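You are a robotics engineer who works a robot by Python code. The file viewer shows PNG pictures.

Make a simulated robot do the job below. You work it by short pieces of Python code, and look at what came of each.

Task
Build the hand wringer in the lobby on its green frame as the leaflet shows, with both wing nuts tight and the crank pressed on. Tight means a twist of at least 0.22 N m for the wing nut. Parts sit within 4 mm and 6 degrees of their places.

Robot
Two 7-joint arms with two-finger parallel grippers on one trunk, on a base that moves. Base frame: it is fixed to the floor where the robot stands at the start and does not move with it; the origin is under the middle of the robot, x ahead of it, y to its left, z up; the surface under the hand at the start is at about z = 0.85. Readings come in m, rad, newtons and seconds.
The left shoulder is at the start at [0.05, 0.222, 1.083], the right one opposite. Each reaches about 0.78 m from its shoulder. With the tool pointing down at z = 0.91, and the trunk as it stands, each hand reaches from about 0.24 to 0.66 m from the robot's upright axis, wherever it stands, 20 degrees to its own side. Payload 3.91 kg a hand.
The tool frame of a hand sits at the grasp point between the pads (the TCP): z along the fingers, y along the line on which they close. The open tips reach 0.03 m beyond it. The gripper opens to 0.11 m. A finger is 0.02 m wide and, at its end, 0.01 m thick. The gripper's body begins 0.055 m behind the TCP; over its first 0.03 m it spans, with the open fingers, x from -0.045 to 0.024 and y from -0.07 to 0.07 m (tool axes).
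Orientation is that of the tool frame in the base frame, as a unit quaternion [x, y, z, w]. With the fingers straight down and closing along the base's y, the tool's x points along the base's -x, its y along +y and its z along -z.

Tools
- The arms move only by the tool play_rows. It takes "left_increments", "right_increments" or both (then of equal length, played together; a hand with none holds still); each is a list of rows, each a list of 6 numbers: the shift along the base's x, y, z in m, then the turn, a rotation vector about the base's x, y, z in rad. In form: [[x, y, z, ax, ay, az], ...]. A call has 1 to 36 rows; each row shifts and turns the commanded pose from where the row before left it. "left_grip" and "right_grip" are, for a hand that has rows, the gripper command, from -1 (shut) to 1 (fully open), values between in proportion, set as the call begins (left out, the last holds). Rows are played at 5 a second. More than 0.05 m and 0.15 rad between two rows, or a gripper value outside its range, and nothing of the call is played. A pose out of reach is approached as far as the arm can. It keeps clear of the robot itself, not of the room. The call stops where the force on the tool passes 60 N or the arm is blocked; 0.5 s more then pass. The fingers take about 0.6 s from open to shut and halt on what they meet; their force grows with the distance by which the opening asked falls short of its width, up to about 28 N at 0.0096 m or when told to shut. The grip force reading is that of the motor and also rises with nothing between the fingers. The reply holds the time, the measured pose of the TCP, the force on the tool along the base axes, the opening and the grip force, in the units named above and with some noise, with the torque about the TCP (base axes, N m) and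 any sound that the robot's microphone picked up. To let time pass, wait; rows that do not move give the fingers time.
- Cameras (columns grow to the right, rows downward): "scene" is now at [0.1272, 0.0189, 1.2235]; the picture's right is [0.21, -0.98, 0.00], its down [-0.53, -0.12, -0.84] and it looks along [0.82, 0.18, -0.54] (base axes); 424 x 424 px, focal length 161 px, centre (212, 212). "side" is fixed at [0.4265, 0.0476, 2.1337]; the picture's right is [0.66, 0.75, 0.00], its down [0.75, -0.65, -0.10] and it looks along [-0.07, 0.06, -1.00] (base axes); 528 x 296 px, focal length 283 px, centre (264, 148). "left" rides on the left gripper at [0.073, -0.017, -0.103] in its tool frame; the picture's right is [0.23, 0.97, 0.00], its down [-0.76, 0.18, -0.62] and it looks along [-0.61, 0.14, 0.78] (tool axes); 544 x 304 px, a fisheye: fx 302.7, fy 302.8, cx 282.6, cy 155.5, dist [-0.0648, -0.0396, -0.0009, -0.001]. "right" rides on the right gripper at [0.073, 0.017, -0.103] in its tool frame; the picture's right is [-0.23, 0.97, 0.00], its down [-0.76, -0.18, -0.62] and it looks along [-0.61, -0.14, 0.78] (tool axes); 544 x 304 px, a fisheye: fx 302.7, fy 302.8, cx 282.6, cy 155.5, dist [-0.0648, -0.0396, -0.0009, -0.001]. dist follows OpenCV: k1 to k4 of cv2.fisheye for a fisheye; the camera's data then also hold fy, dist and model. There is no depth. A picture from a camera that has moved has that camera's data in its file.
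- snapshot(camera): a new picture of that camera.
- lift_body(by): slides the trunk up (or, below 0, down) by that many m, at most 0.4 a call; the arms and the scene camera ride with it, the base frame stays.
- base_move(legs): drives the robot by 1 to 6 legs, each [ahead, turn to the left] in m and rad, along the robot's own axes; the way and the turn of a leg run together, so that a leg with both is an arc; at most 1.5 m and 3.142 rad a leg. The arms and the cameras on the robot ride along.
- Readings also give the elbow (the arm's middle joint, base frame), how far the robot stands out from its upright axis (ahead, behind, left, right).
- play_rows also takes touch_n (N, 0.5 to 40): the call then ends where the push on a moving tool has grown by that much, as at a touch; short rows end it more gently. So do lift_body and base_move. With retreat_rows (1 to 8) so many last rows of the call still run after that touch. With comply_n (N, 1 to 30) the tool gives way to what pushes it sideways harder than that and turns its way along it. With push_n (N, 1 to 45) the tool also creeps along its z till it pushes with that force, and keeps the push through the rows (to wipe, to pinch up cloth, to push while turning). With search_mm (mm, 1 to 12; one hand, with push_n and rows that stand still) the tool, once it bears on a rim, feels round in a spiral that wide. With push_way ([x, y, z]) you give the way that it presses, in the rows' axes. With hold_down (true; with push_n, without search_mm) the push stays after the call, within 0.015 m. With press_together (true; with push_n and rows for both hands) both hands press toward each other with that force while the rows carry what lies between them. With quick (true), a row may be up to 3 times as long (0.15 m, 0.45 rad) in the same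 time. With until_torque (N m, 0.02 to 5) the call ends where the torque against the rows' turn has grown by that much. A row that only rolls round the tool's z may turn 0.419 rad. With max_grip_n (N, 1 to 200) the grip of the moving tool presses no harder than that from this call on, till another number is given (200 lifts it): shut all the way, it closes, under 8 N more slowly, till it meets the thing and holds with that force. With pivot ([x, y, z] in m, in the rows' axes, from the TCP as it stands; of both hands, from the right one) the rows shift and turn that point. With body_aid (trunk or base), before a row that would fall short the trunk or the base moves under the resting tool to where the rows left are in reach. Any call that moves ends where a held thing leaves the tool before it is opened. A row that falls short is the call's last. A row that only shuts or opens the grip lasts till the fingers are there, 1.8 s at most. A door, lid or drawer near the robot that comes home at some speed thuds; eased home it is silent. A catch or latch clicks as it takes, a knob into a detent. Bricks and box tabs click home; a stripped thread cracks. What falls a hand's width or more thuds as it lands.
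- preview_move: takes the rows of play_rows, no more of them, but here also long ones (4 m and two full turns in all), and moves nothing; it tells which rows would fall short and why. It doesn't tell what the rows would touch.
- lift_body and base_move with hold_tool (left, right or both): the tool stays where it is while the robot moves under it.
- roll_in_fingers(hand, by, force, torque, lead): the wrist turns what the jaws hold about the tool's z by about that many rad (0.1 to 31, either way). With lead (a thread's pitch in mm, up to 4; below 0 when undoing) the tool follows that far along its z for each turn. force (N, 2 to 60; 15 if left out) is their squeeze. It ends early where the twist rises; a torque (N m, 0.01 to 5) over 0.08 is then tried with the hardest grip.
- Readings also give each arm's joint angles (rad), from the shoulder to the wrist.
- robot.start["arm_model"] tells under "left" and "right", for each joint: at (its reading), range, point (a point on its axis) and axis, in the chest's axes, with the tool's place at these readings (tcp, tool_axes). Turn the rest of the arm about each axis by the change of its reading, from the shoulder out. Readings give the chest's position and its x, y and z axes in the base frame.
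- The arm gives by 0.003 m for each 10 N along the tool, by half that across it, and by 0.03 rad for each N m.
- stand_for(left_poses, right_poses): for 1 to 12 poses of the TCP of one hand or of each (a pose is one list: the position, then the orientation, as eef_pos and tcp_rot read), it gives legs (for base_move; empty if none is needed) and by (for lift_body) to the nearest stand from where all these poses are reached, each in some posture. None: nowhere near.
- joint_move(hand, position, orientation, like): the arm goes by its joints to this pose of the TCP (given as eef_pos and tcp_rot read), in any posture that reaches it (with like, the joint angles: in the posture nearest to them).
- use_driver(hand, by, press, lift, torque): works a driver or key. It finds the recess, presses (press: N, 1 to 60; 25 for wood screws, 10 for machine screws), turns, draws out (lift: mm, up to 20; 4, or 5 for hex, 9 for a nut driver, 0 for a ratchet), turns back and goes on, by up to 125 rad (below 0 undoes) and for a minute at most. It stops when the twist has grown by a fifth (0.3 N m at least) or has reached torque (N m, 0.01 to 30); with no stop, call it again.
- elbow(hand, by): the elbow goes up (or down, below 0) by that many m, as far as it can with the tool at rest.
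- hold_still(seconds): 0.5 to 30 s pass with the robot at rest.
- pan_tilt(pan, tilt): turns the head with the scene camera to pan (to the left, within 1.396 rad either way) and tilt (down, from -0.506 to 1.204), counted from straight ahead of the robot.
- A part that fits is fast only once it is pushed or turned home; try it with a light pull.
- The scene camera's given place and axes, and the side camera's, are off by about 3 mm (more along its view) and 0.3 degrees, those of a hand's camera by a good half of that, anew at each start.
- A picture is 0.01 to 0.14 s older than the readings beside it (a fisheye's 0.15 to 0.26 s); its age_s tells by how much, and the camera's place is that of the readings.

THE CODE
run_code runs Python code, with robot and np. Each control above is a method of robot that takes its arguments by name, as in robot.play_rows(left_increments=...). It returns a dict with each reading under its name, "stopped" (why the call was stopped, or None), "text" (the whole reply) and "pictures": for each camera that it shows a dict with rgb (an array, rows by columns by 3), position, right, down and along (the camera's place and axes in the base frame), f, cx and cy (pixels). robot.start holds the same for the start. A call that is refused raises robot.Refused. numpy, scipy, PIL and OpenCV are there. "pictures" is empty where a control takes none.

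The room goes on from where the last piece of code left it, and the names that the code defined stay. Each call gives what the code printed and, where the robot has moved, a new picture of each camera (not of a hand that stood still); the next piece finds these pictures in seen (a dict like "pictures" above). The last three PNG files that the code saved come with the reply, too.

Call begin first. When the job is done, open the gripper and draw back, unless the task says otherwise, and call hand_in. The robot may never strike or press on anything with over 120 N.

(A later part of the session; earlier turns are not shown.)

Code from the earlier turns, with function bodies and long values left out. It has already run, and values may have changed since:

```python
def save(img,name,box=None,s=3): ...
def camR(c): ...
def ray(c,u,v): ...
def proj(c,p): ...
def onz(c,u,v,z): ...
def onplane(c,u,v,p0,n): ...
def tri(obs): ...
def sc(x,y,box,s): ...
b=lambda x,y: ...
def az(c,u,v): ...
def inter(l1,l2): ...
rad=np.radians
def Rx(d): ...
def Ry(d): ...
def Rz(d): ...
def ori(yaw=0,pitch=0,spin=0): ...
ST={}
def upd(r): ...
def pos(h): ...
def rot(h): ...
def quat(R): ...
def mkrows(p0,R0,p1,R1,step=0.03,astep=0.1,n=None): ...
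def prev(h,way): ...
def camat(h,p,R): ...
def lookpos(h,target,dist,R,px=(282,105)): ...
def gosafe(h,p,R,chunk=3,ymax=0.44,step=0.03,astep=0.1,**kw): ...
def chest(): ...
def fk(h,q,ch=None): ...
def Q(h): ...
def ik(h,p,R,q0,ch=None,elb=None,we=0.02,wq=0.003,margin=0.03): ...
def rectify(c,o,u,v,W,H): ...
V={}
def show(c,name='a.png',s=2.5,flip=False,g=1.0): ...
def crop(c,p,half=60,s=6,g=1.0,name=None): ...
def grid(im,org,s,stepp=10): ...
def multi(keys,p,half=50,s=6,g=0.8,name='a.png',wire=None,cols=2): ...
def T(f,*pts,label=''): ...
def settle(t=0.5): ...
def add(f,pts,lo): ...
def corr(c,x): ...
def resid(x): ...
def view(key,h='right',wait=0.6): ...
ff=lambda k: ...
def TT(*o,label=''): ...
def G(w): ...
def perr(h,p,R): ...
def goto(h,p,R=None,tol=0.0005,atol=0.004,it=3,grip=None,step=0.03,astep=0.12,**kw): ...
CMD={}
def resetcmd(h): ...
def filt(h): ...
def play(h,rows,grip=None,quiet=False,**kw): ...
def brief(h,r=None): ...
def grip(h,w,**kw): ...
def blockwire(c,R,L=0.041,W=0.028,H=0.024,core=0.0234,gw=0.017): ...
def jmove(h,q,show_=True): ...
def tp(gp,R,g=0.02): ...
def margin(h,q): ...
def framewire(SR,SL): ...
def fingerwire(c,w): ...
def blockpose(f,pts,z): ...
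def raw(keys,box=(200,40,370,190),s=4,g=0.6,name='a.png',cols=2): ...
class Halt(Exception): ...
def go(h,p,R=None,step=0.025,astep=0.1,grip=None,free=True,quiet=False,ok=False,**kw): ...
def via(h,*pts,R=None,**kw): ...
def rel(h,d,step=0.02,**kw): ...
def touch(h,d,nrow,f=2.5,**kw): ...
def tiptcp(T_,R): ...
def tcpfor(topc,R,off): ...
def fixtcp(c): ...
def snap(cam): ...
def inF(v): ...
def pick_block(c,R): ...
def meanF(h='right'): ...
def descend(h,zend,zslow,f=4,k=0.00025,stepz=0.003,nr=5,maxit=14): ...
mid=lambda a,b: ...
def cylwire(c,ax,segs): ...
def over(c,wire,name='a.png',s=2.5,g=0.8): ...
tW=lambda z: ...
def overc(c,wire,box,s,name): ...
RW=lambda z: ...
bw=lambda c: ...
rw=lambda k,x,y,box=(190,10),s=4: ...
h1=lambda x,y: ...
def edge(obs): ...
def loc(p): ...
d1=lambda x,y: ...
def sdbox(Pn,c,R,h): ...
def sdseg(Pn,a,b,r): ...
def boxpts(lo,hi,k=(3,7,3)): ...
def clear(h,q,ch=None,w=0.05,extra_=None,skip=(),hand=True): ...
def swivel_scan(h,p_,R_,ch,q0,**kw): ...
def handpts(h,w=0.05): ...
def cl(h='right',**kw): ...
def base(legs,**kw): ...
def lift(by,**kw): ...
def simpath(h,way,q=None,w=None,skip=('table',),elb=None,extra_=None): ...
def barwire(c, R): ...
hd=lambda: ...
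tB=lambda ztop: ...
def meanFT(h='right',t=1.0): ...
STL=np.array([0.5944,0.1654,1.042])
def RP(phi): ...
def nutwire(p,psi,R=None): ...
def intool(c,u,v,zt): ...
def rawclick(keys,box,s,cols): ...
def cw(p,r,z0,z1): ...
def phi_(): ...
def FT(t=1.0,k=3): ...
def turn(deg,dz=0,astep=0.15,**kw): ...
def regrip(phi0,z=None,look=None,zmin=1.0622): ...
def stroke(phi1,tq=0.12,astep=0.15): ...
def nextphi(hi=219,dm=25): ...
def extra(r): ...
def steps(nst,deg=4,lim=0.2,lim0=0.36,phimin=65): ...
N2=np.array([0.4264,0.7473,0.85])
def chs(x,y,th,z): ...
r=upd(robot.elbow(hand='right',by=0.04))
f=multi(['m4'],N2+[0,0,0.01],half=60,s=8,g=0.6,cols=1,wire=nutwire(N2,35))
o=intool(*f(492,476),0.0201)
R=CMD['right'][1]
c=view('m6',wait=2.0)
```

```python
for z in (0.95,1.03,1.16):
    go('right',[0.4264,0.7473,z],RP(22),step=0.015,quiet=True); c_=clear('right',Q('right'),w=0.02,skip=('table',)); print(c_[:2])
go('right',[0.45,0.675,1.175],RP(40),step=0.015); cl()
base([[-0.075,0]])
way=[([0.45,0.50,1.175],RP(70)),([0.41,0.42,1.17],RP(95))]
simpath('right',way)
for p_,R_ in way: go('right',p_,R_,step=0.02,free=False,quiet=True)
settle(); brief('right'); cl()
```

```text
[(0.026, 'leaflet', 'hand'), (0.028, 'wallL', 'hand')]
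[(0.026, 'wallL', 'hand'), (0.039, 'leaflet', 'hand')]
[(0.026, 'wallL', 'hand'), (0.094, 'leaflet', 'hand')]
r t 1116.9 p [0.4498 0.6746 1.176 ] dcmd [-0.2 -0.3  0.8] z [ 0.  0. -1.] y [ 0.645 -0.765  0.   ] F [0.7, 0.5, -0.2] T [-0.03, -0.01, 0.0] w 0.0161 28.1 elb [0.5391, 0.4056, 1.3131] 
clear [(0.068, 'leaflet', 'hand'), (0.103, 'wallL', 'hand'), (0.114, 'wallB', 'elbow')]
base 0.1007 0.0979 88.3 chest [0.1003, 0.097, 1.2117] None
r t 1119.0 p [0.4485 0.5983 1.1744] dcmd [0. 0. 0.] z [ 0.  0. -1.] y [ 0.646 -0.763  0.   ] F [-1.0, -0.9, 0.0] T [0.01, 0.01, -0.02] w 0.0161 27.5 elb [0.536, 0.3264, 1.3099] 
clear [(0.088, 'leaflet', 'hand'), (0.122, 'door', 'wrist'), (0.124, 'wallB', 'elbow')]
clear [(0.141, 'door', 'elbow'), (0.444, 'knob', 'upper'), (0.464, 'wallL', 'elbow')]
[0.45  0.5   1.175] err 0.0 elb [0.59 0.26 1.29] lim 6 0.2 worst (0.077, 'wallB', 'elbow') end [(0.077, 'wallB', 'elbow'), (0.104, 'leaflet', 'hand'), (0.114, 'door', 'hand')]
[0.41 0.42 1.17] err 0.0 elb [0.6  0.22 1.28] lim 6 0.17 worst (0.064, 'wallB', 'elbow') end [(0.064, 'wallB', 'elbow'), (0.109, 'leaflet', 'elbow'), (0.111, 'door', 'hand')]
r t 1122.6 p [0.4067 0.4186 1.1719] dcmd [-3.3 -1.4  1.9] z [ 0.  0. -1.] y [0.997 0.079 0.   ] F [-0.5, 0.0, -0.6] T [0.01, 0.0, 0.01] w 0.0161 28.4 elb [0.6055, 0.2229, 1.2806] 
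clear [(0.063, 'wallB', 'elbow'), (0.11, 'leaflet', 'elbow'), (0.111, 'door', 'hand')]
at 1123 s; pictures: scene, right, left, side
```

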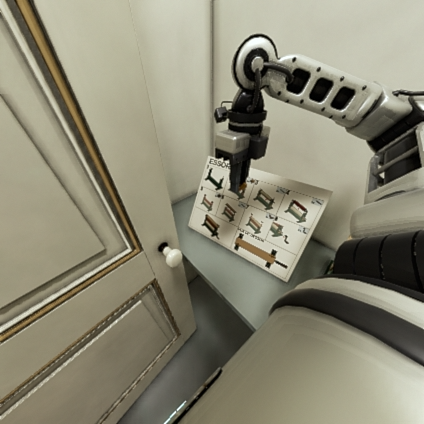

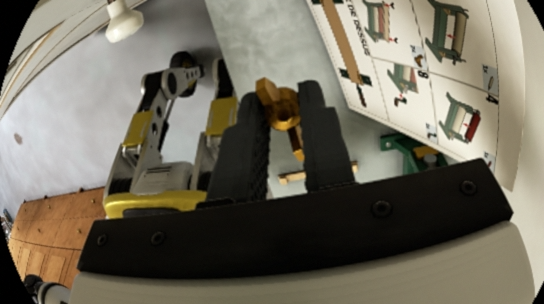

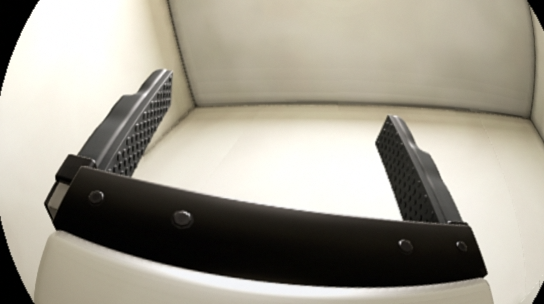

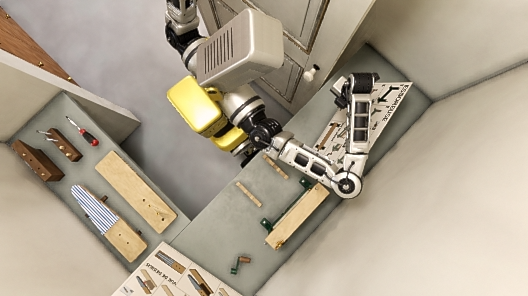

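```python
base([[0,rad(73.3)-hd()]]); base([[-0.088,0]]); base([[0,rad(22.6)-hd()]])
upd(robot.pan_tilt(pan=-0.35,tilt=0.6))
view('m7'); raw(['m6','m7'],box=(230,60,340,180),s=5,g=0.6,cols=2)
way=[([0.53,0.0,1.15],RP(90)),([STL[0]-0.01,STL[1]-0.02,1.12],RP(140)),([STL[0],STL[1],1.095],RP(140)),([STL[0],STL[1],1.095],RP(230))]
q=simpath('right',way)
for phi in [240,230,220,180,120,90,60,40,30,20,0]:
    qq,e1,e2=ik('right',np.array([STL[0],STL[1],1.063]),RP(phi),q); print(phi,qq.round(2),round(e1,4),round(e2,4),clear('right',qq,w=0.055,skip=('table','frame'))[:2]); q=qq
```

```text
base 0.1012 0.0977 73.5 chest [0.1017, 0.0969, 1.2139] None
r t 1124.7 p [0.4783 0.3316 1.1706] dcmd [0. 0. 0.] z [ 0.  0. -1.] y [ 0.984 -0.178  0.   ] F [1.0, 0.2, 0.1] T [-0.03, 0.05, 0.03] w 0.0161 27.7 elb [0.6185, 0.0932, 1.2784] 
clear [(0.058, 'wallB', 'elbow'), (0.116, 'leaflet', 'hand'), (0.163, 'frame', 'upper')]
clear [(0.091, 'door', 'elbow'), (0.4, 'knob', 'upper'), (0.411, 'wallL', 'elbow')]
base 0.0787 0.0132 73.9 chest [0.0763, 0.015, 1.2136] None
r t 1126.8 p [0.4545 0.2476 1.1716] dcmd [0. 0. 0.] z [ 0.  0. -1.] y [ 0.984 -0.178  0.   ] F [-0.4, 0.0, -0.4] T [-0.04, -0.02, 0.02] w 0.0161 28.0 elb [0.595, 0.0121, 1.2756] 
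clear [(0.091, 'wallB', 'elbow'), (0.155, 'frame', 'hand'), (0.156, 'leaflet', 'hand')]
clear [(0.169, 'door', 'elbow'), (0.464, 'knob', 'upper'), (0.49, 'wallL', 'elbow')]
base 0.0768 0.0148 23.0 chest [0.0763, 0.015, 1.2136] None
r t 1130.1 p [ 0.497  -0.129   1.1709] dcmd [0. 0. 0.] z [ 0.001  0.002 -1.   ] y [ 0.488 -0.873 -0.001] F [-0.1, -0.3, 0.3] T [-0.01, -0.03, -0.02] w 0.0161 28.4 elb [0.4045, -0.3905, 1.2765] 
clear [(0.137, 'frame', 'hand'), (0.163, 'wallB', 'hand'), (0.206, 'leaflet2', 'elbow')]
clear [(0.131, 'door', 'elbow'), (0.302, 'knob', 'upper'), (0.399, 'table', 'upper')]
[0.53 0.   1.15] err 0.0 elb [ 0.47 -0.28  1.3 ] lim 6 0.33 worst (0.09, 'frame', 'hand') end [(0.09, 'frame', 'hand'), (0.165, 'wallB', 'hand'), (0.237, 'leaflet', 'hand')]
[0.584 0.145 1.12 ] err 0.0 elb [ 0.5  -0.13  1.29] lim 6 0.37 worst (0.045, 'frame', 'hand') end [(0.045, 'frame', 'hand'), (0.099, 'wallB', 'hand'), (0.106, 'leaflet', 'hand')]
[0.594 0.165 1.095] err 0.0 elb [ 0.49 -0.11  1.27] lim 6 0.41 worst (0.02, 'frame', 'hand') end [(0.02, 'frame', 'hand'), (0.073, 'leaflet', 'hand'), (0.087, 'wallB', 'hand')]
[0.594 0.165 1.095] err 0.0 elb [ 0.5  -0.11  1.26] lim 7 0.28 worst (0.02, 'frame', 'hand') end [(0.02, 'frame', 'hand'), (0.083, 'leaflet', 'hand'), (0.087, 'wallB', 'hand')]
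240 [ 1.69  0.25 -1.64  1.16 -1.45  1.58 -2.89] 0.0 0.0 [(0.074, 'leaflet', 'hand'), (0.084, 'wallB', 'hand')]
230 [ 1.69  0.25 -1.64  1.16 -1.45  1.58 -2.71] 0.0 0.0 [(0.071, 'leaflet', 'hand'), (0.087, 'wallB', 'hand')]
220 [ 1.7   0.25 -1.65  1.16 -1.44  1.58 -2.54] 0.0 0.0 [(0.07, 'leaflet', 'hand'), (0.09, 'wallB', 'wrist')]
180 [ 1.71  0.25 -1.67  1.16 -1.42  1.56 -1.84] 0.0 0.0001 [(0.063, 'leaflet', 'hand'), (0.09, 'wallB', 'wrist')]
120 [ 1.74  0.25 -1.72  1.16 -1.38  1.54 -0.8 ] 0.0 0.0001 [(0.067, 'leaflet', 'hand'), (0.083, 'wallB', 'hand')]
90 [ 1.75  0.25 -1.75  1.16 -1.36  1.52 -0.28] 0.0 0.0001 [(0.049, 'leaflet', 'hand'), (0.087, 'wallB', 'hand')]
60 [ 1.77  0.24 -1.78  1.16 -1.33  1.51  0.24] 0.0 0.0001 [(0.055, 'leaflet', 'hand'), (0.06, 'wallB', 'hand')]
40 [ 1.78  0.24 -1.8   1.16 -1.31  1.49  0.59] 0.0 0.0 [(0.044, 'wallB', 'hand'), (0.07, 'leaflet', 'hand')]
30 [ 1.79  0.24 -1.81  1.16 -1.3   1.49  0.76] 0.0 0.0 [(0.04, 'wallB', 'hand'), (0.067, 'leaflet', 'hand')]
20 [ 1.79  0.24 -1.82  1.16 -1.29  1.48  0.93] 0.0 0.0 [(0.04, 'wallB', 'hand'), (0.064, 'leaflet', 'hand')]
0 [ 1.81  0.23 -1.85  1.16 -1.27  1.47  1.28] 0.0 0.0 [(0.046, 'wallB', 'hand'), (0.063, 'leaflet', 'hand')]
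at 1132 s; pictures: scene, right, left, side, a.png
```

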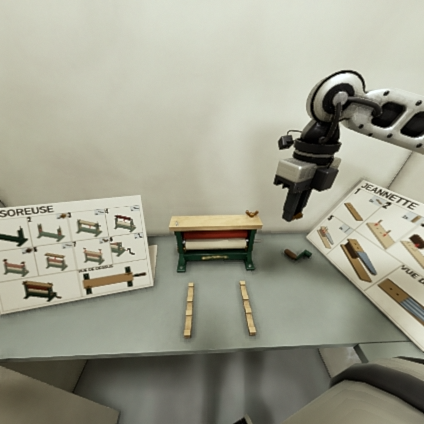

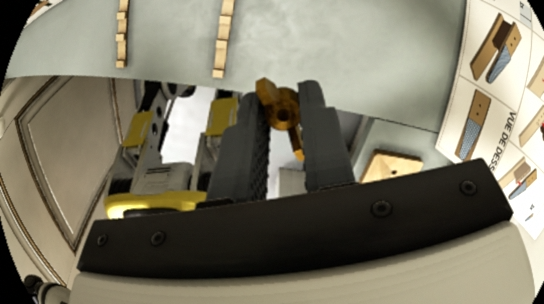

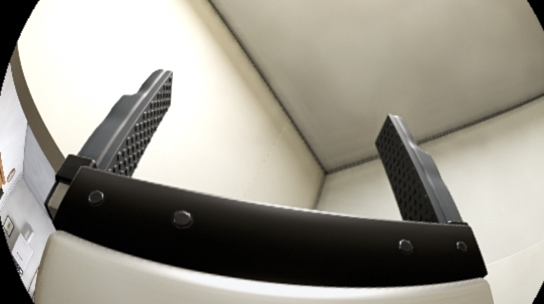

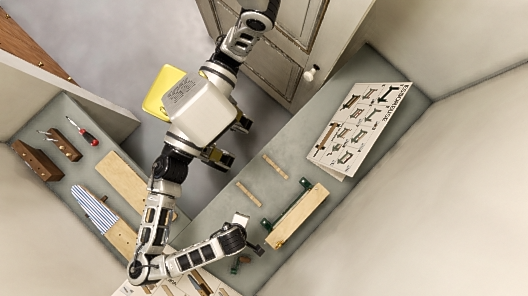

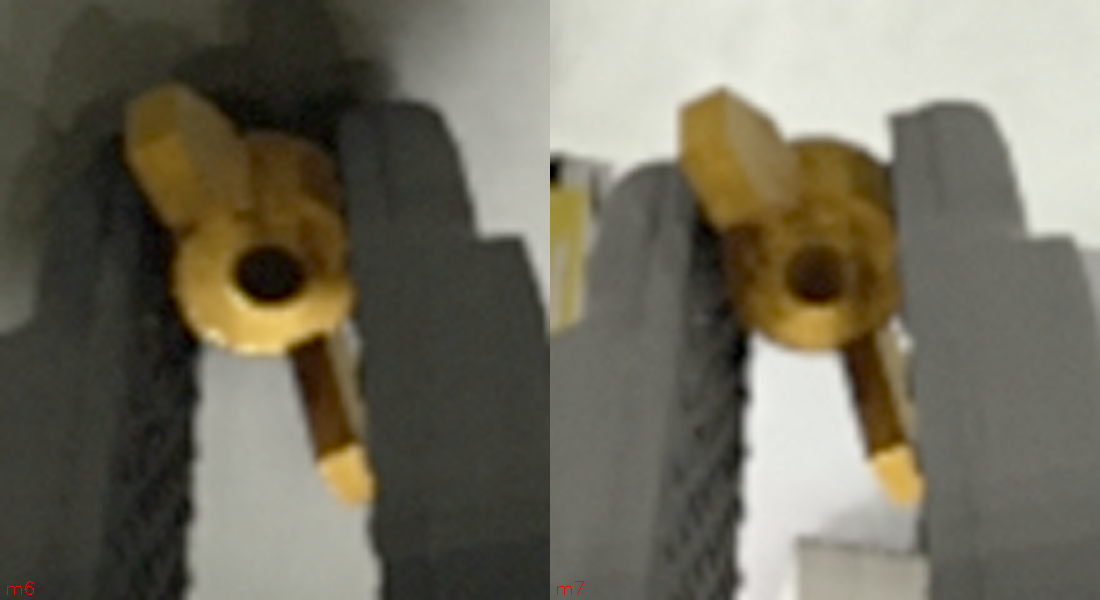

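```python
for p_,R_ in way[:2]: go('right',p_,R_,free=False,quiet=True)
go('right',[STL[0],STL[1],1.0955],RP(135),step=0.012); view('t1')
go('right',[STL[0],STL[1],1.0955],RP(225),astep=0.14); view('t2')
raw(['t1','t2'],box=(220,30,350,180),s=6,g=0.7,cols=2)
for k in ['t1','t2']: print(proj(V[k],STL),V[k]['tcp'])
```

```text
r t 1138.4 p [0.5935 0.1649 1.0958] dcmd [-0.4 -0.3  0.2] z [ 0.007 -0.003 -1.   ] y [0.706 0.708 0.003] F [0.7, 0.0, -0.2] T [0.01, 0.02, 0.02] w 0.016 28.0 elb [0.4947, -0.1044, 1.2647] 
r t 1142.2 p [0.5931 0.1665 1.0944] dcmd [-0.9  0.7 -0.7] z [ 0.002  0.001 -1.   ] y [-0.707  0.707 -0.001] F [0.9, -0.1, -1.5] T [0.0, 0.03, 0.03] w 0.016 28.2 elb [0.4979, -0.1041, 1.2561] 
[283.0531  85.5123] [0.5929 0.1659 1.0953]
[281.1886  88.194 ] [0.5927 0.1647 1.0939]
at 1143 s; pictures: scene, right, side, a.png
```

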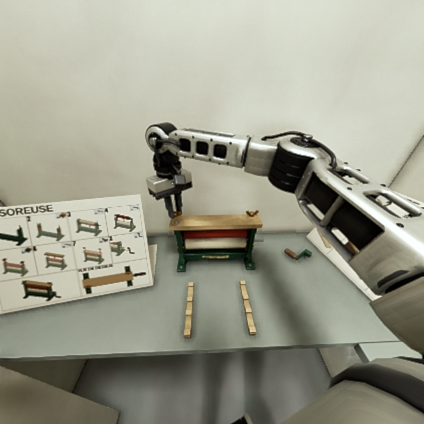

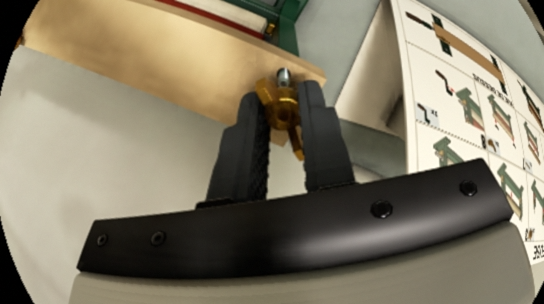

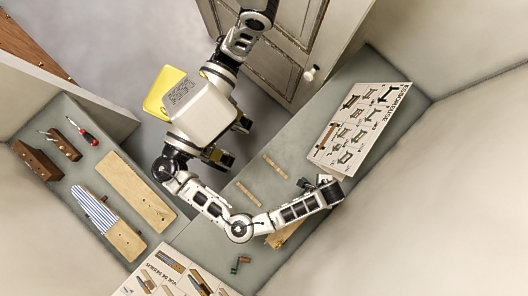

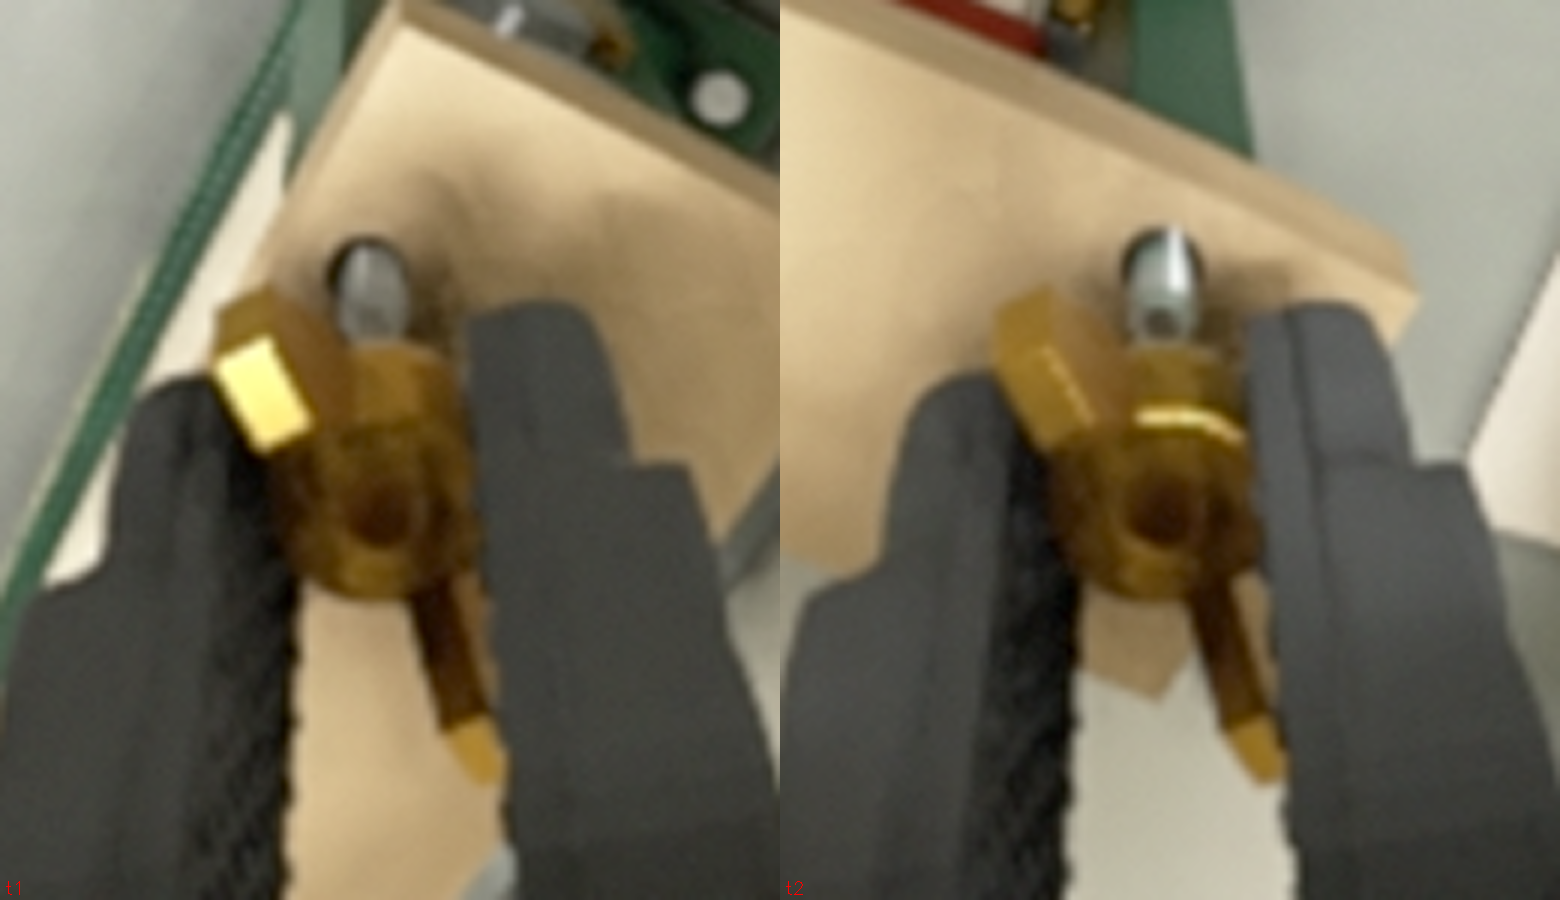

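```python
f=rawclick(['t1','t2'],(220,30,350,180),6,2)
print('hole',intool(*f(382,510),0.0205)*1000,intool(*f(1162,510),0.0205)*1000)
print('stud base',intool(*f(372,275),0.065)*1000,intool(*f(1162,265),0.0645)*1000)
print('stud tip',intool(*f(374,326),0.0535)*1000,intool(*f(1162,324),0.053)*1000)
R=CMD['right'][1]
rel('right',R[:,0]*0.0008+R[:,1]*0.0002+[0,0,-0.016],step=0.006)
view('t3')
for i in range(3):
    st=touch('right',[0,0,-0.001],6,f=2.0); print(FT())
    if st: break
view('t4')
raw(['t3','t4'],box=(220,30,350,180),s=6,g=0.7,cols=2)
```

```text
hole [-0.3516  0.6637 20.5   ] [-0.3506  0.6642 20.5   ]
stud base [ 0.5242 -0.0358 65.    ] [ 1.5738  1.2241 64.5   ]
stud tip [ 0.2012  0.1081 53.5   ] [ 0.4621  0.934  53.    ]
r t 1144.2 p [0.5938 0.1646 1.0794] dcmd [ 0.4 -0.6  0.2] z [ 0.002  0.001 -1.   ] y [-0.707  0.707 -0.001] F [-0.3, -0.5, 0.3] T [-0.03, 0.0, -0.01] w 0.016 28.7 elb [0.4979, -0.1096, 1.2472] 
r t 1146.7 p [0.5936 0.1643 1.0729] dcmd [ 0.2 -0.9 -0.3] z [ 0.002  0.001 -1.   ] y [-0.707  0.707 -0.001] F [1.0, 0.2, 0.2] T [-0.01, 0.01, 0.0] w 0.016 27.6 elb [0.4983, -0.1075, 1.2491] 
(array([ 0.17,  0.13, -0.08]), array([ 0.   , -0.007,  0.007]))
r t 1150.8 p [0.5931 0.1651 1.0673] dcmd [-0.3 -0.1  0.1] z [ 0.002  0.001 -1.   ] y [-0.707  0.707 -0.001] F [-1.0, 0.0, 1.2] T [0.01, -0.01, 0.01] w 0.016 28.1 elb [0.4975, -0.1092, 1.2464] 
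(array([0.06, 0.12, 0.09]), array([-0.007, -0.02 ,  0.003]))
  >>    stopped in row 5 (right hand): the force on the tool changed by as much as was asked; the commanded pose now lies on the row's line, as far along as the tool got
r t 1154.9 p [0.5932 0.1655 1.0645] dcmd [0. 0. 0.] z [ 0.002  0.001 -1.   ] y [-0.707  0.707 -0.001] F [3.1, 0.7, -0.7] T [0.02, -0.04, -0.02] w 0.0162 28.0 elb [0.5024, -0.1084, 1.2442] 
(array([2.57, 0.21, 0.02]), array([ 0.013, -0.037, -0.017]))
at 1158 s; pictures: scene, right, side, a.png
```

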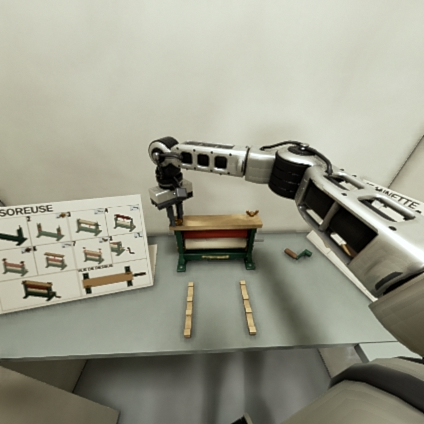

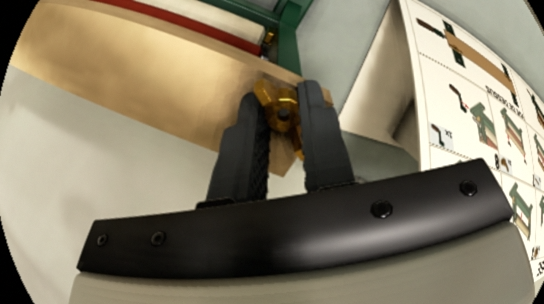

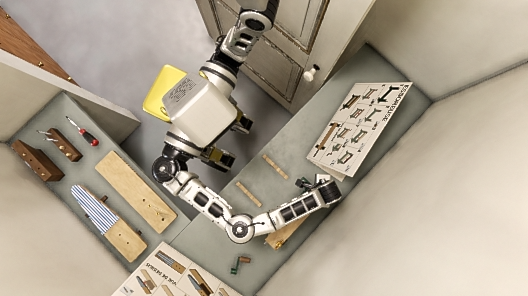

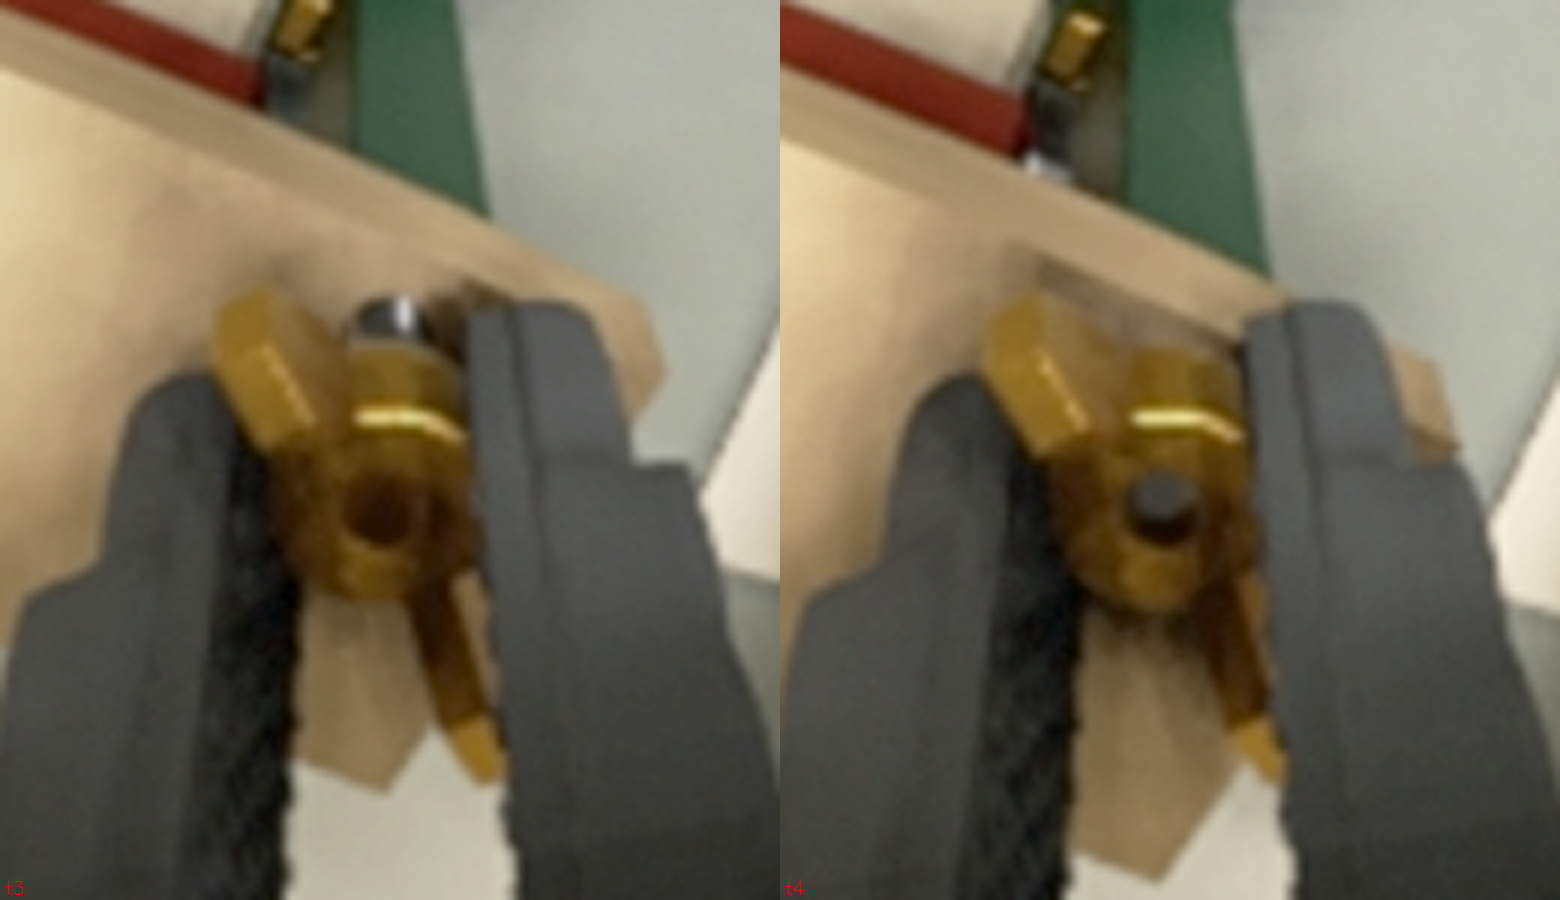

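```python
play('right',[[0.0004,0,0,0,0,0]],quiet=True)
for i in range(4):
    play('right',[[0,0,-0.0005,0,0,0]],quiet=True); F,Tq=FT(0.6); print(CMD['right'][0],F,Tq)
    if F[2]>1.8: break
for i in range(3):
    r=turn(-62,dz=-0.00017,astep=0.12,until_torque=0.15); F,Tq=FT(0.6); print(round(phi_(),1),pos('right'),F,Tq,r['right_wrist_torque'],r['stopped'])
    if r['stopped']: break
cl(skip=('frame',))
for i in range(6):
    play('right',[[0,0,0.0006,0,0,0]],quiet=True); F,Tq=FT(0.6,1); print(CMD['right'][0],pos('right'),F,Tq)
    if F[2]<-2.2: break
play('right',[[0,0,-0.0008,0,0,0]],quiet=True)
play('right',[[0]*6]*4,grip=G(0.054),quiet=True); settle(); resetcmd('right')
view('t5'); raw(['t4','t5'],box=(220,30,350,180),s=6,g=0.7,cols=2); print(phi_(),pos('right'))
```

```text
[0.5936 0.1655 1.064 ] [ 2.53  0.32 -0.03] [ 0.007 -0.043 -0.043]
[0.5936 0.1655 1.0635] [ 0.59 -0.35  2.39] [ 0.027  0.007 -0.04 ]
163.0 [0.5933 0.1658 1.0642] [ 0.81 -0.64  4.04] [ 0.037 -0.003  0.027] [0.01, -0.02, -0.02] None
101.0 [0.5934 0.1658 1.064 ] [-2.39  2.09  2.31] [0.    0.003 0.02 ] [0.0, 0.0, 0.02] None
39.0 [0.5924 0.1653 1.0651] [0.2  0.48 2.8 ] [0.    0.023 0.017] [-0.04, 0.02, 0.03] None
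clear [(0.045, 'wallB', 'hand'), (0.077, 'leaflet', 'hand'), (0.184, 'table', 'hand')]
[0.5936 0.1655 1.0636] [0.5924 0.1653 1.0651] [0.21 0.2  0.38] [ 0.    0.02 -0.02]
[0.5936 0.1655 1.0642] [0.5924 0.1653 1.0651] [ 0.36  0.34 -0.19] [ 0.01 -0.01 -0.05]
[0.5936 0.1655 1.0648] [0.5924 0.1653 1.0651] [0.19 0.31 0.09] [-0.02  0.01 -0.06]
[0.5936 0.1655 1.0654] [0.5924 0.1653 1.0651] [-0.53  0.1  -2.73] [-0.01  0.01 -0.02]
39.15316476133608 [0.5946 0.1661 1.0654]
at 1180 s; pictures: scene, right, side, a.png
```

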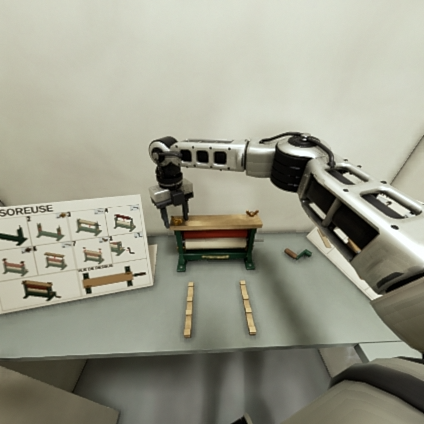

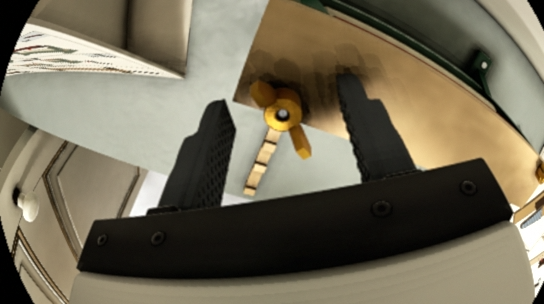

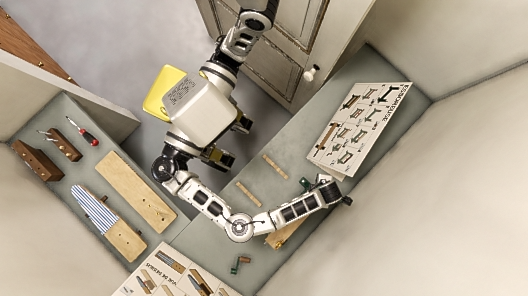

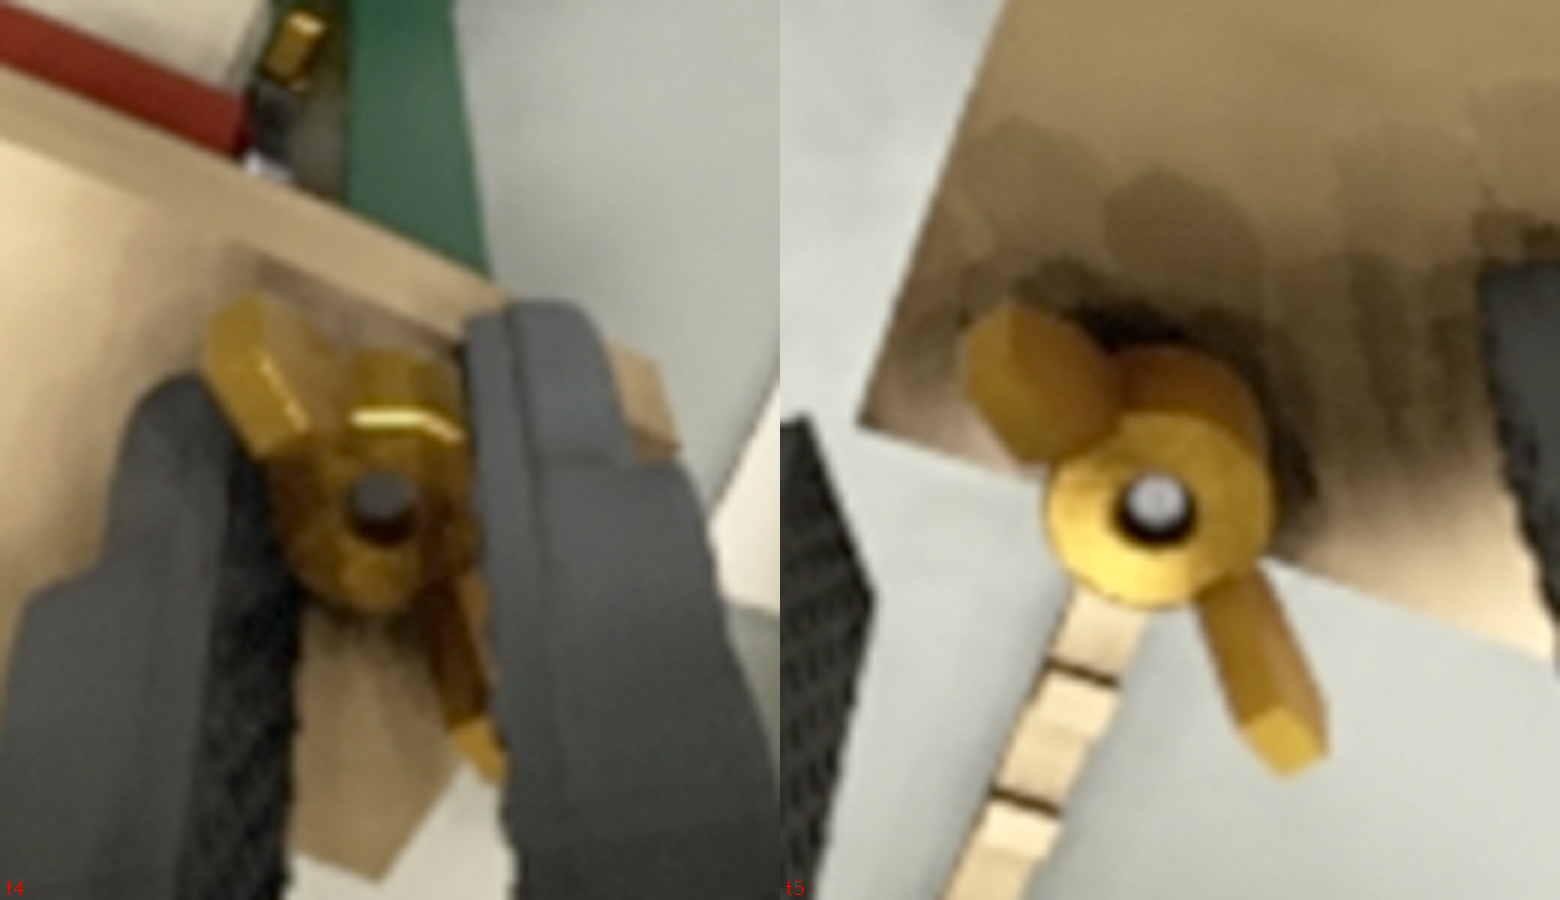

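```python
NS=dict(psi=60.0,z=1.0635,xy=np.array([0.5937,0.1656]),tot=186.)
def regrip(phi0,z=None,look=None,zmin=1.0624):
    play('right',[[0]*6]*4,grip=G(0.054),quiet=True); settle(); resetcmd('right')
    assert ST['right_gripper_width']>0.05, ST['right_gripper_width']
    z=max(NS['z'] if z is None else z,zmin)
    d=phi0-phi_(); k=max(2,int(np.ceil(abs(rad(d))/0.3))); dp=np.r_[NS['xy'],z]-CMD['right'][0]
    r=play('right',[np.r_[dp/k,0,0,rad(d)/k]]*k,quiet=True)
    if r['stopped'] or 'out of reach' in r['text']: raise Halt(r['text'])
    settle()
    if look: view(look,wait=0.5)
    play('right',[[0]*6]*2,grip=G(0.024),quiet=True)
    play('right',[[0]*6]*3,grip=-1,quiet=True); settle()
    w=ST['right_gripper_width']
    if not 0.015<w<0.0195: raise Halt('width %.4f'%w)
ks=[]
for i in range(6):
    k='u%d'%i; regrip(230,look=k); ks.append(k)
    if stroke(48,tq=0.12,astep=0.13): break
raw(ks,box=(220,50,350,180),s=4,g=0.7,cols=3)
```

```text
phi 230->48 psi 58 tot 368 [0.5928 0.166  1.0622] [ 2.23  0.57 -0.03] [-0.007 -0.05   0.037] w 0.0156 
phi 230->48 psi 56 tot 550 [0.5932 0.1658 1.0619] [-0.27  2.86  0.4 ] [0.14  0.04  0.033] w 0.0159 
phi 230->48 psi 54 tot 732 [0.5944 0.1665 1.0626] [ 2.65  3.23 -0.23] [0.067 0.063 0.007] w 0.0159 
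phi 230->48 psi 52 tot 914 [0.593  0.1661 1.0604] [ 0.01 -3.17 -0.36] [-0.02 -0.03 -0.01] w 0.0163 
phi 230->48 psi 50 tot 1096 [0.594  0.1664 1.0625] [-0.83  0.06 -0.23] [-0.003 -0.02  -0.053] w 0.0159 
phi 230->48 psi 48 tot 1278 [0.5945 0.1657 1.0631] [-0.26  4.97  0.04] [0.063 0.    0.007] w 0.0157
at 1269 s; pictures: scene, right, side, a.png
```

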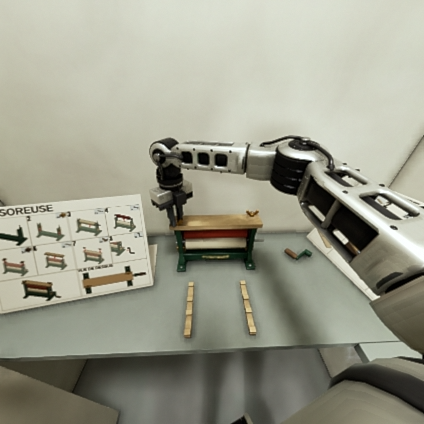

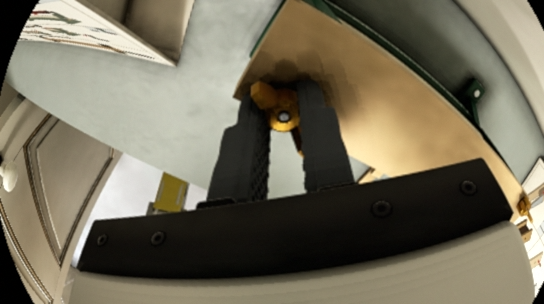

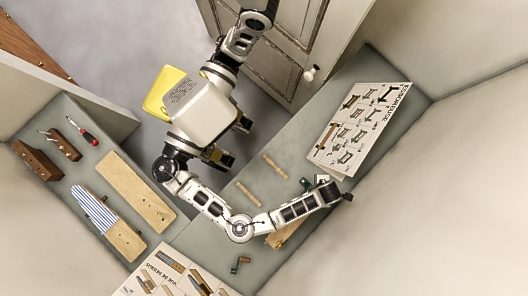

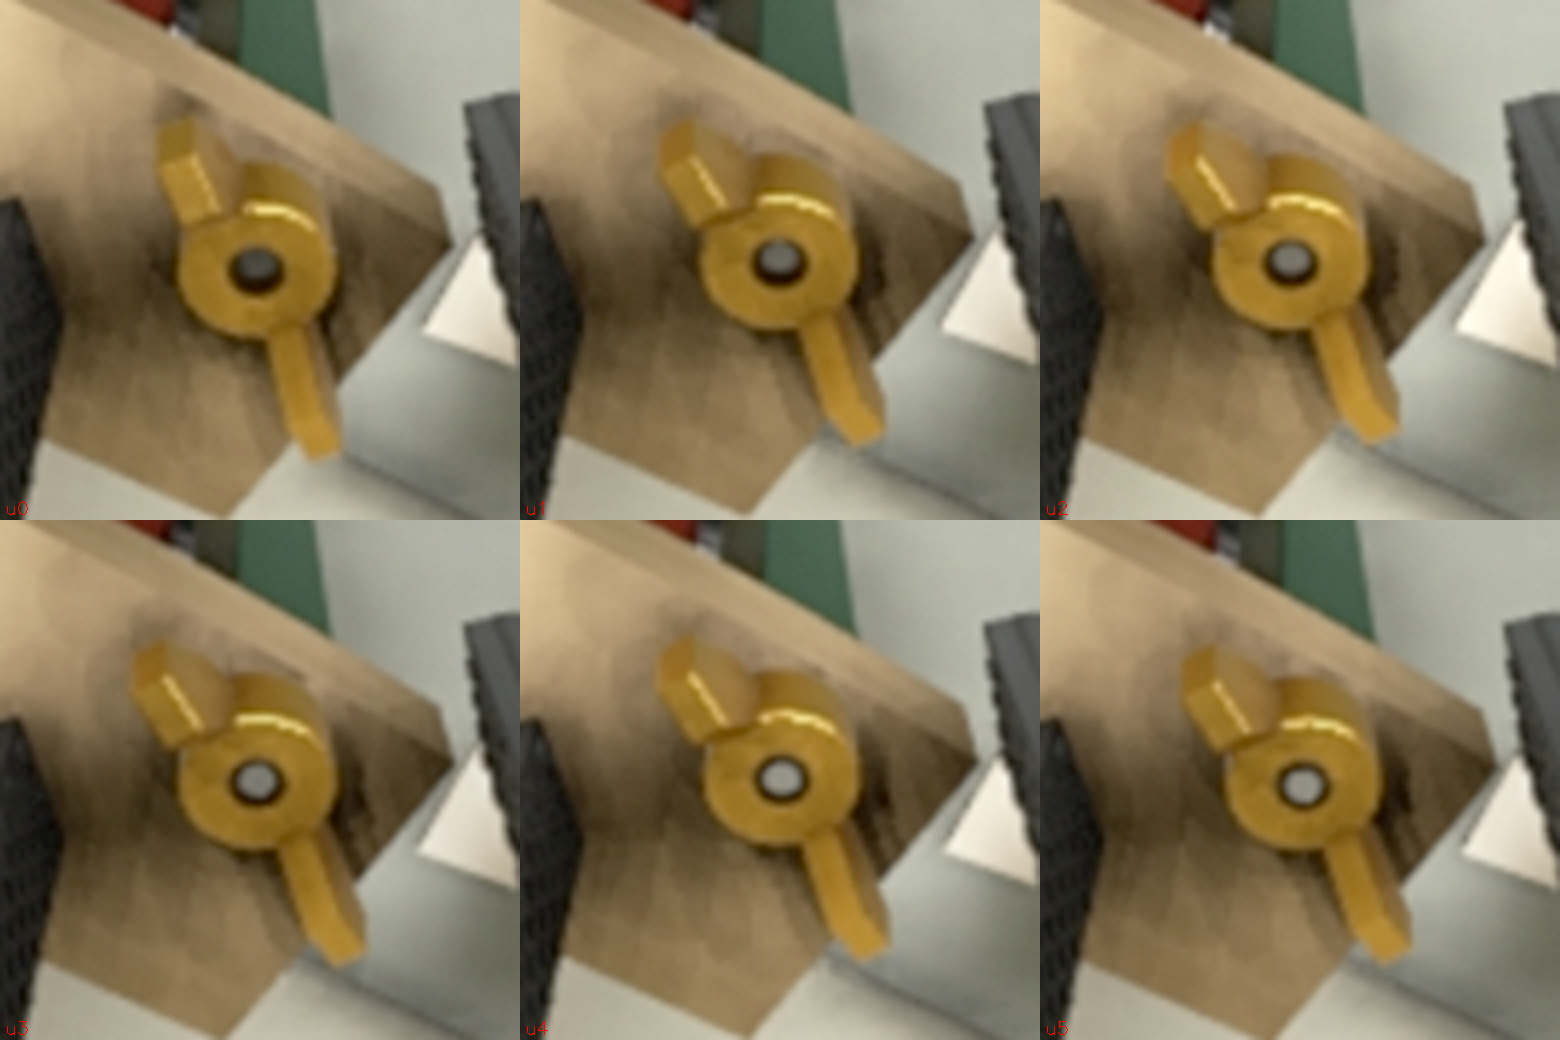

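```python
ks=[]
for i in range(3):
    k='u%d'%i; regrip(230,look=k); ks.append(k)
    if stroke(48,tq=0.11,astep=0.08): break
view('ue'); ks.append('ue')
raw(ks,box=(220,50,350,180),s=4,g=0.7,cols=3)
```

```text
phi 230->48 psi 46 tot 1460 [0.5942 0.167  1.0604] [ 3.56  5.3  -0.11] [ 0.143 -0.137  0.073] w 0.0159 
  >>    stopped in row 3 (right hand): the torque grew by the amount asked; the commanded pose is now the measured one
phi 230->227 psi 43 tot 1463 [0.5909 0.164  1.0633] [-0.41  0.11 -0.06] [ 0.06   0.023 -0.043] w 0.016 STOP
at 1300 s; pictures: scene, right, side, a.png
```

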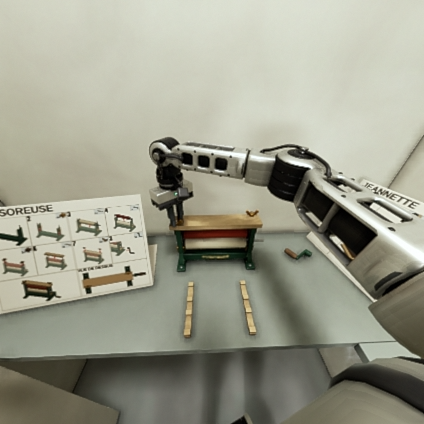

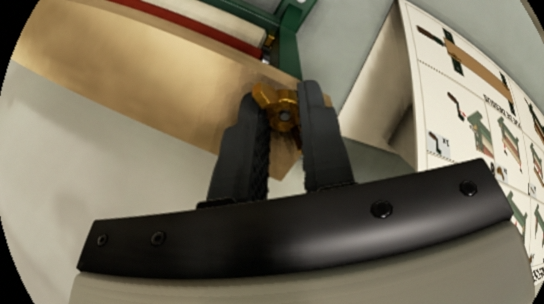

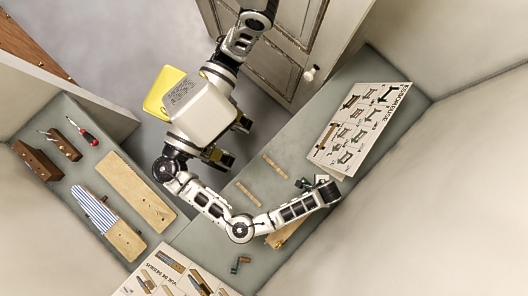

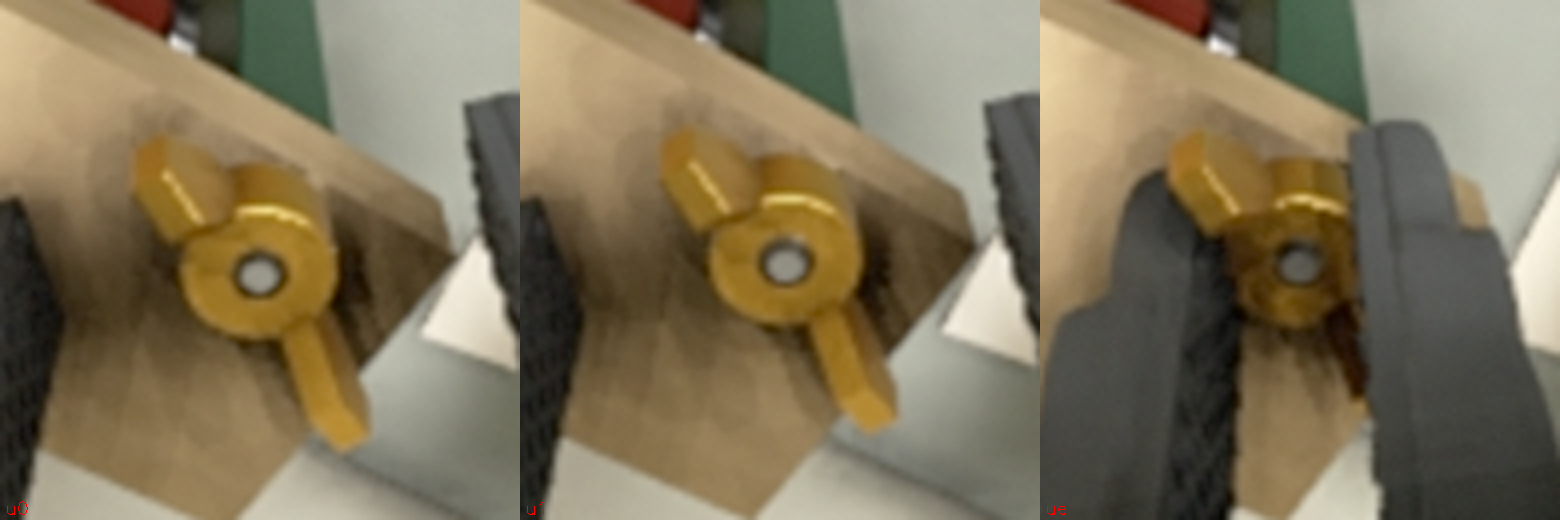

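```python
resetcmd('right')
def steps(nst,deg=4,lim0=0.33,phimin=50,astep=0.04):
    h=[]
    for i in range(nst):
        if phi_()-deg<phimin: print('range end'); return False
        r=turn(-deg,astep=astep); t0=r['right_wrist_torque'][2]; h.append(t0); r2=settle()
        print(round(phi_(),1),'T0',t0,'later',r2['right_wrist_torque'],r2['right_wrist_force'],ST['right_gripper_width'])
        if len(h)>=3 and np.mean(h[-3:])>lim0 or t0>lim0+0.1: return True
    return False
steps(28,4,0.325)
view('v3'); raw(['ue','v3'],box=(220,50,350,180),s=4,g=0.7,cols=2)
```

```text
223.0 T0 0.1 later [-0.04, -0.01, 0.04] [0.1, 0.3, 0.4] 0.016
219.0 T0 0.12 later [0.02, 0.0, 0.05] [-0.6, -0.3, 0.3] 0.016
215.0 T0 0.12 later [0.01, 0.01, 0.08] [-2.3, 1.5, 0.2] 0.016
211.0 T0 0.14 later [-0.04, 0.03, 0.07] [-2.3, 0.0, 1.6] 0.016
207.0 T0 0.19 later [-0.02, 0.03, 0.08] [-3.1, 0.5, 1.6] 0.016
203.0 T0 0.15 later [0.01, -0.01, 0.11] [-2.7, 2.5, 0.0] 0.016
199.0 T0 0.2 later [0.03, 0.01, 0.09] [0.5, 3.3, 0.0] 0.016
195.0 T0 0.17 later [0.01, -0.03, 0.11] [-0.4, 3.7, 0.2] 0.0161
191.0 T0 0.18 later [-0.02, -0.02, 0.11] [0.1, 2.2, 0.0] 0.0161
187.0 T0 0.2 later [-0.03, 0.01, 0.14] [0.8, 2.7, -0.6] 0.0161
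183.0 T0 0.2 later [0.0, 0.03, 0.12] [-0.3, 3.6, 0.1] 0.0161
179.0 T0 0.23 later [0.02, 0.04, 0.19] [-1.6, 2.4, -1.0] 0.0161
175.0 T0 0.2 later [0.03, 0.03, 0.11] [-1.4, 2.2, -0.4] 0.0161
171.0 T0 0.25 later [0.14, 0.04, 0.13] [-2.9, 4.8, 0.7] 0.0161
167.0 T0 0.25 later [0.16, 0.03, 0.15] [-2.2, 4.1, -0.2] 0.0161
163.0 T0 0.23 later [0.04, 0.01, 0.15] [-0.4, 6.1, -0.5] 0.0161
159.0 T0 0.23 later [0.19, -0.05, 0.16] [-1.9, 3.9, 0.2] 0.0161
155.0 T0 0.28 later [0.15, 0.06, 0.12] [1.4, 7.7, -0.2] 0.0161
151.0 T0 0.26 later [0.15, 0.04, 0.18] [1.0, 7.1, 0.6] 0.0161
147.0 T0 0.32 later [0.21, 0.0, 0.2] [0.9, 7.5, 0.6] 0.0161
143.0 T0 0.35 later [0.2, -0.09, 0.23] [-0.5, 5.7, 0.0] 0.0161
139.0 T0 0.25 later [0.18, 0.03, 0.22] [0.6, 7.5, 0.5] 0.0161
135.0 T0 0.34 later [0.22, 0.05, 0.18] [0.9, 6.6, 0.4] 0.0161
131.0 T0 0.33 later [0.22, 0.09, 0.21] [0.2, 4.4, 1.8] 0.016
127.0 T0 0.37 later [0.19, 0.09, 0.16] [0.2, 7.2, -0.1] 0.016
at 1330 s; pictures: scene, right, side, a.png
```

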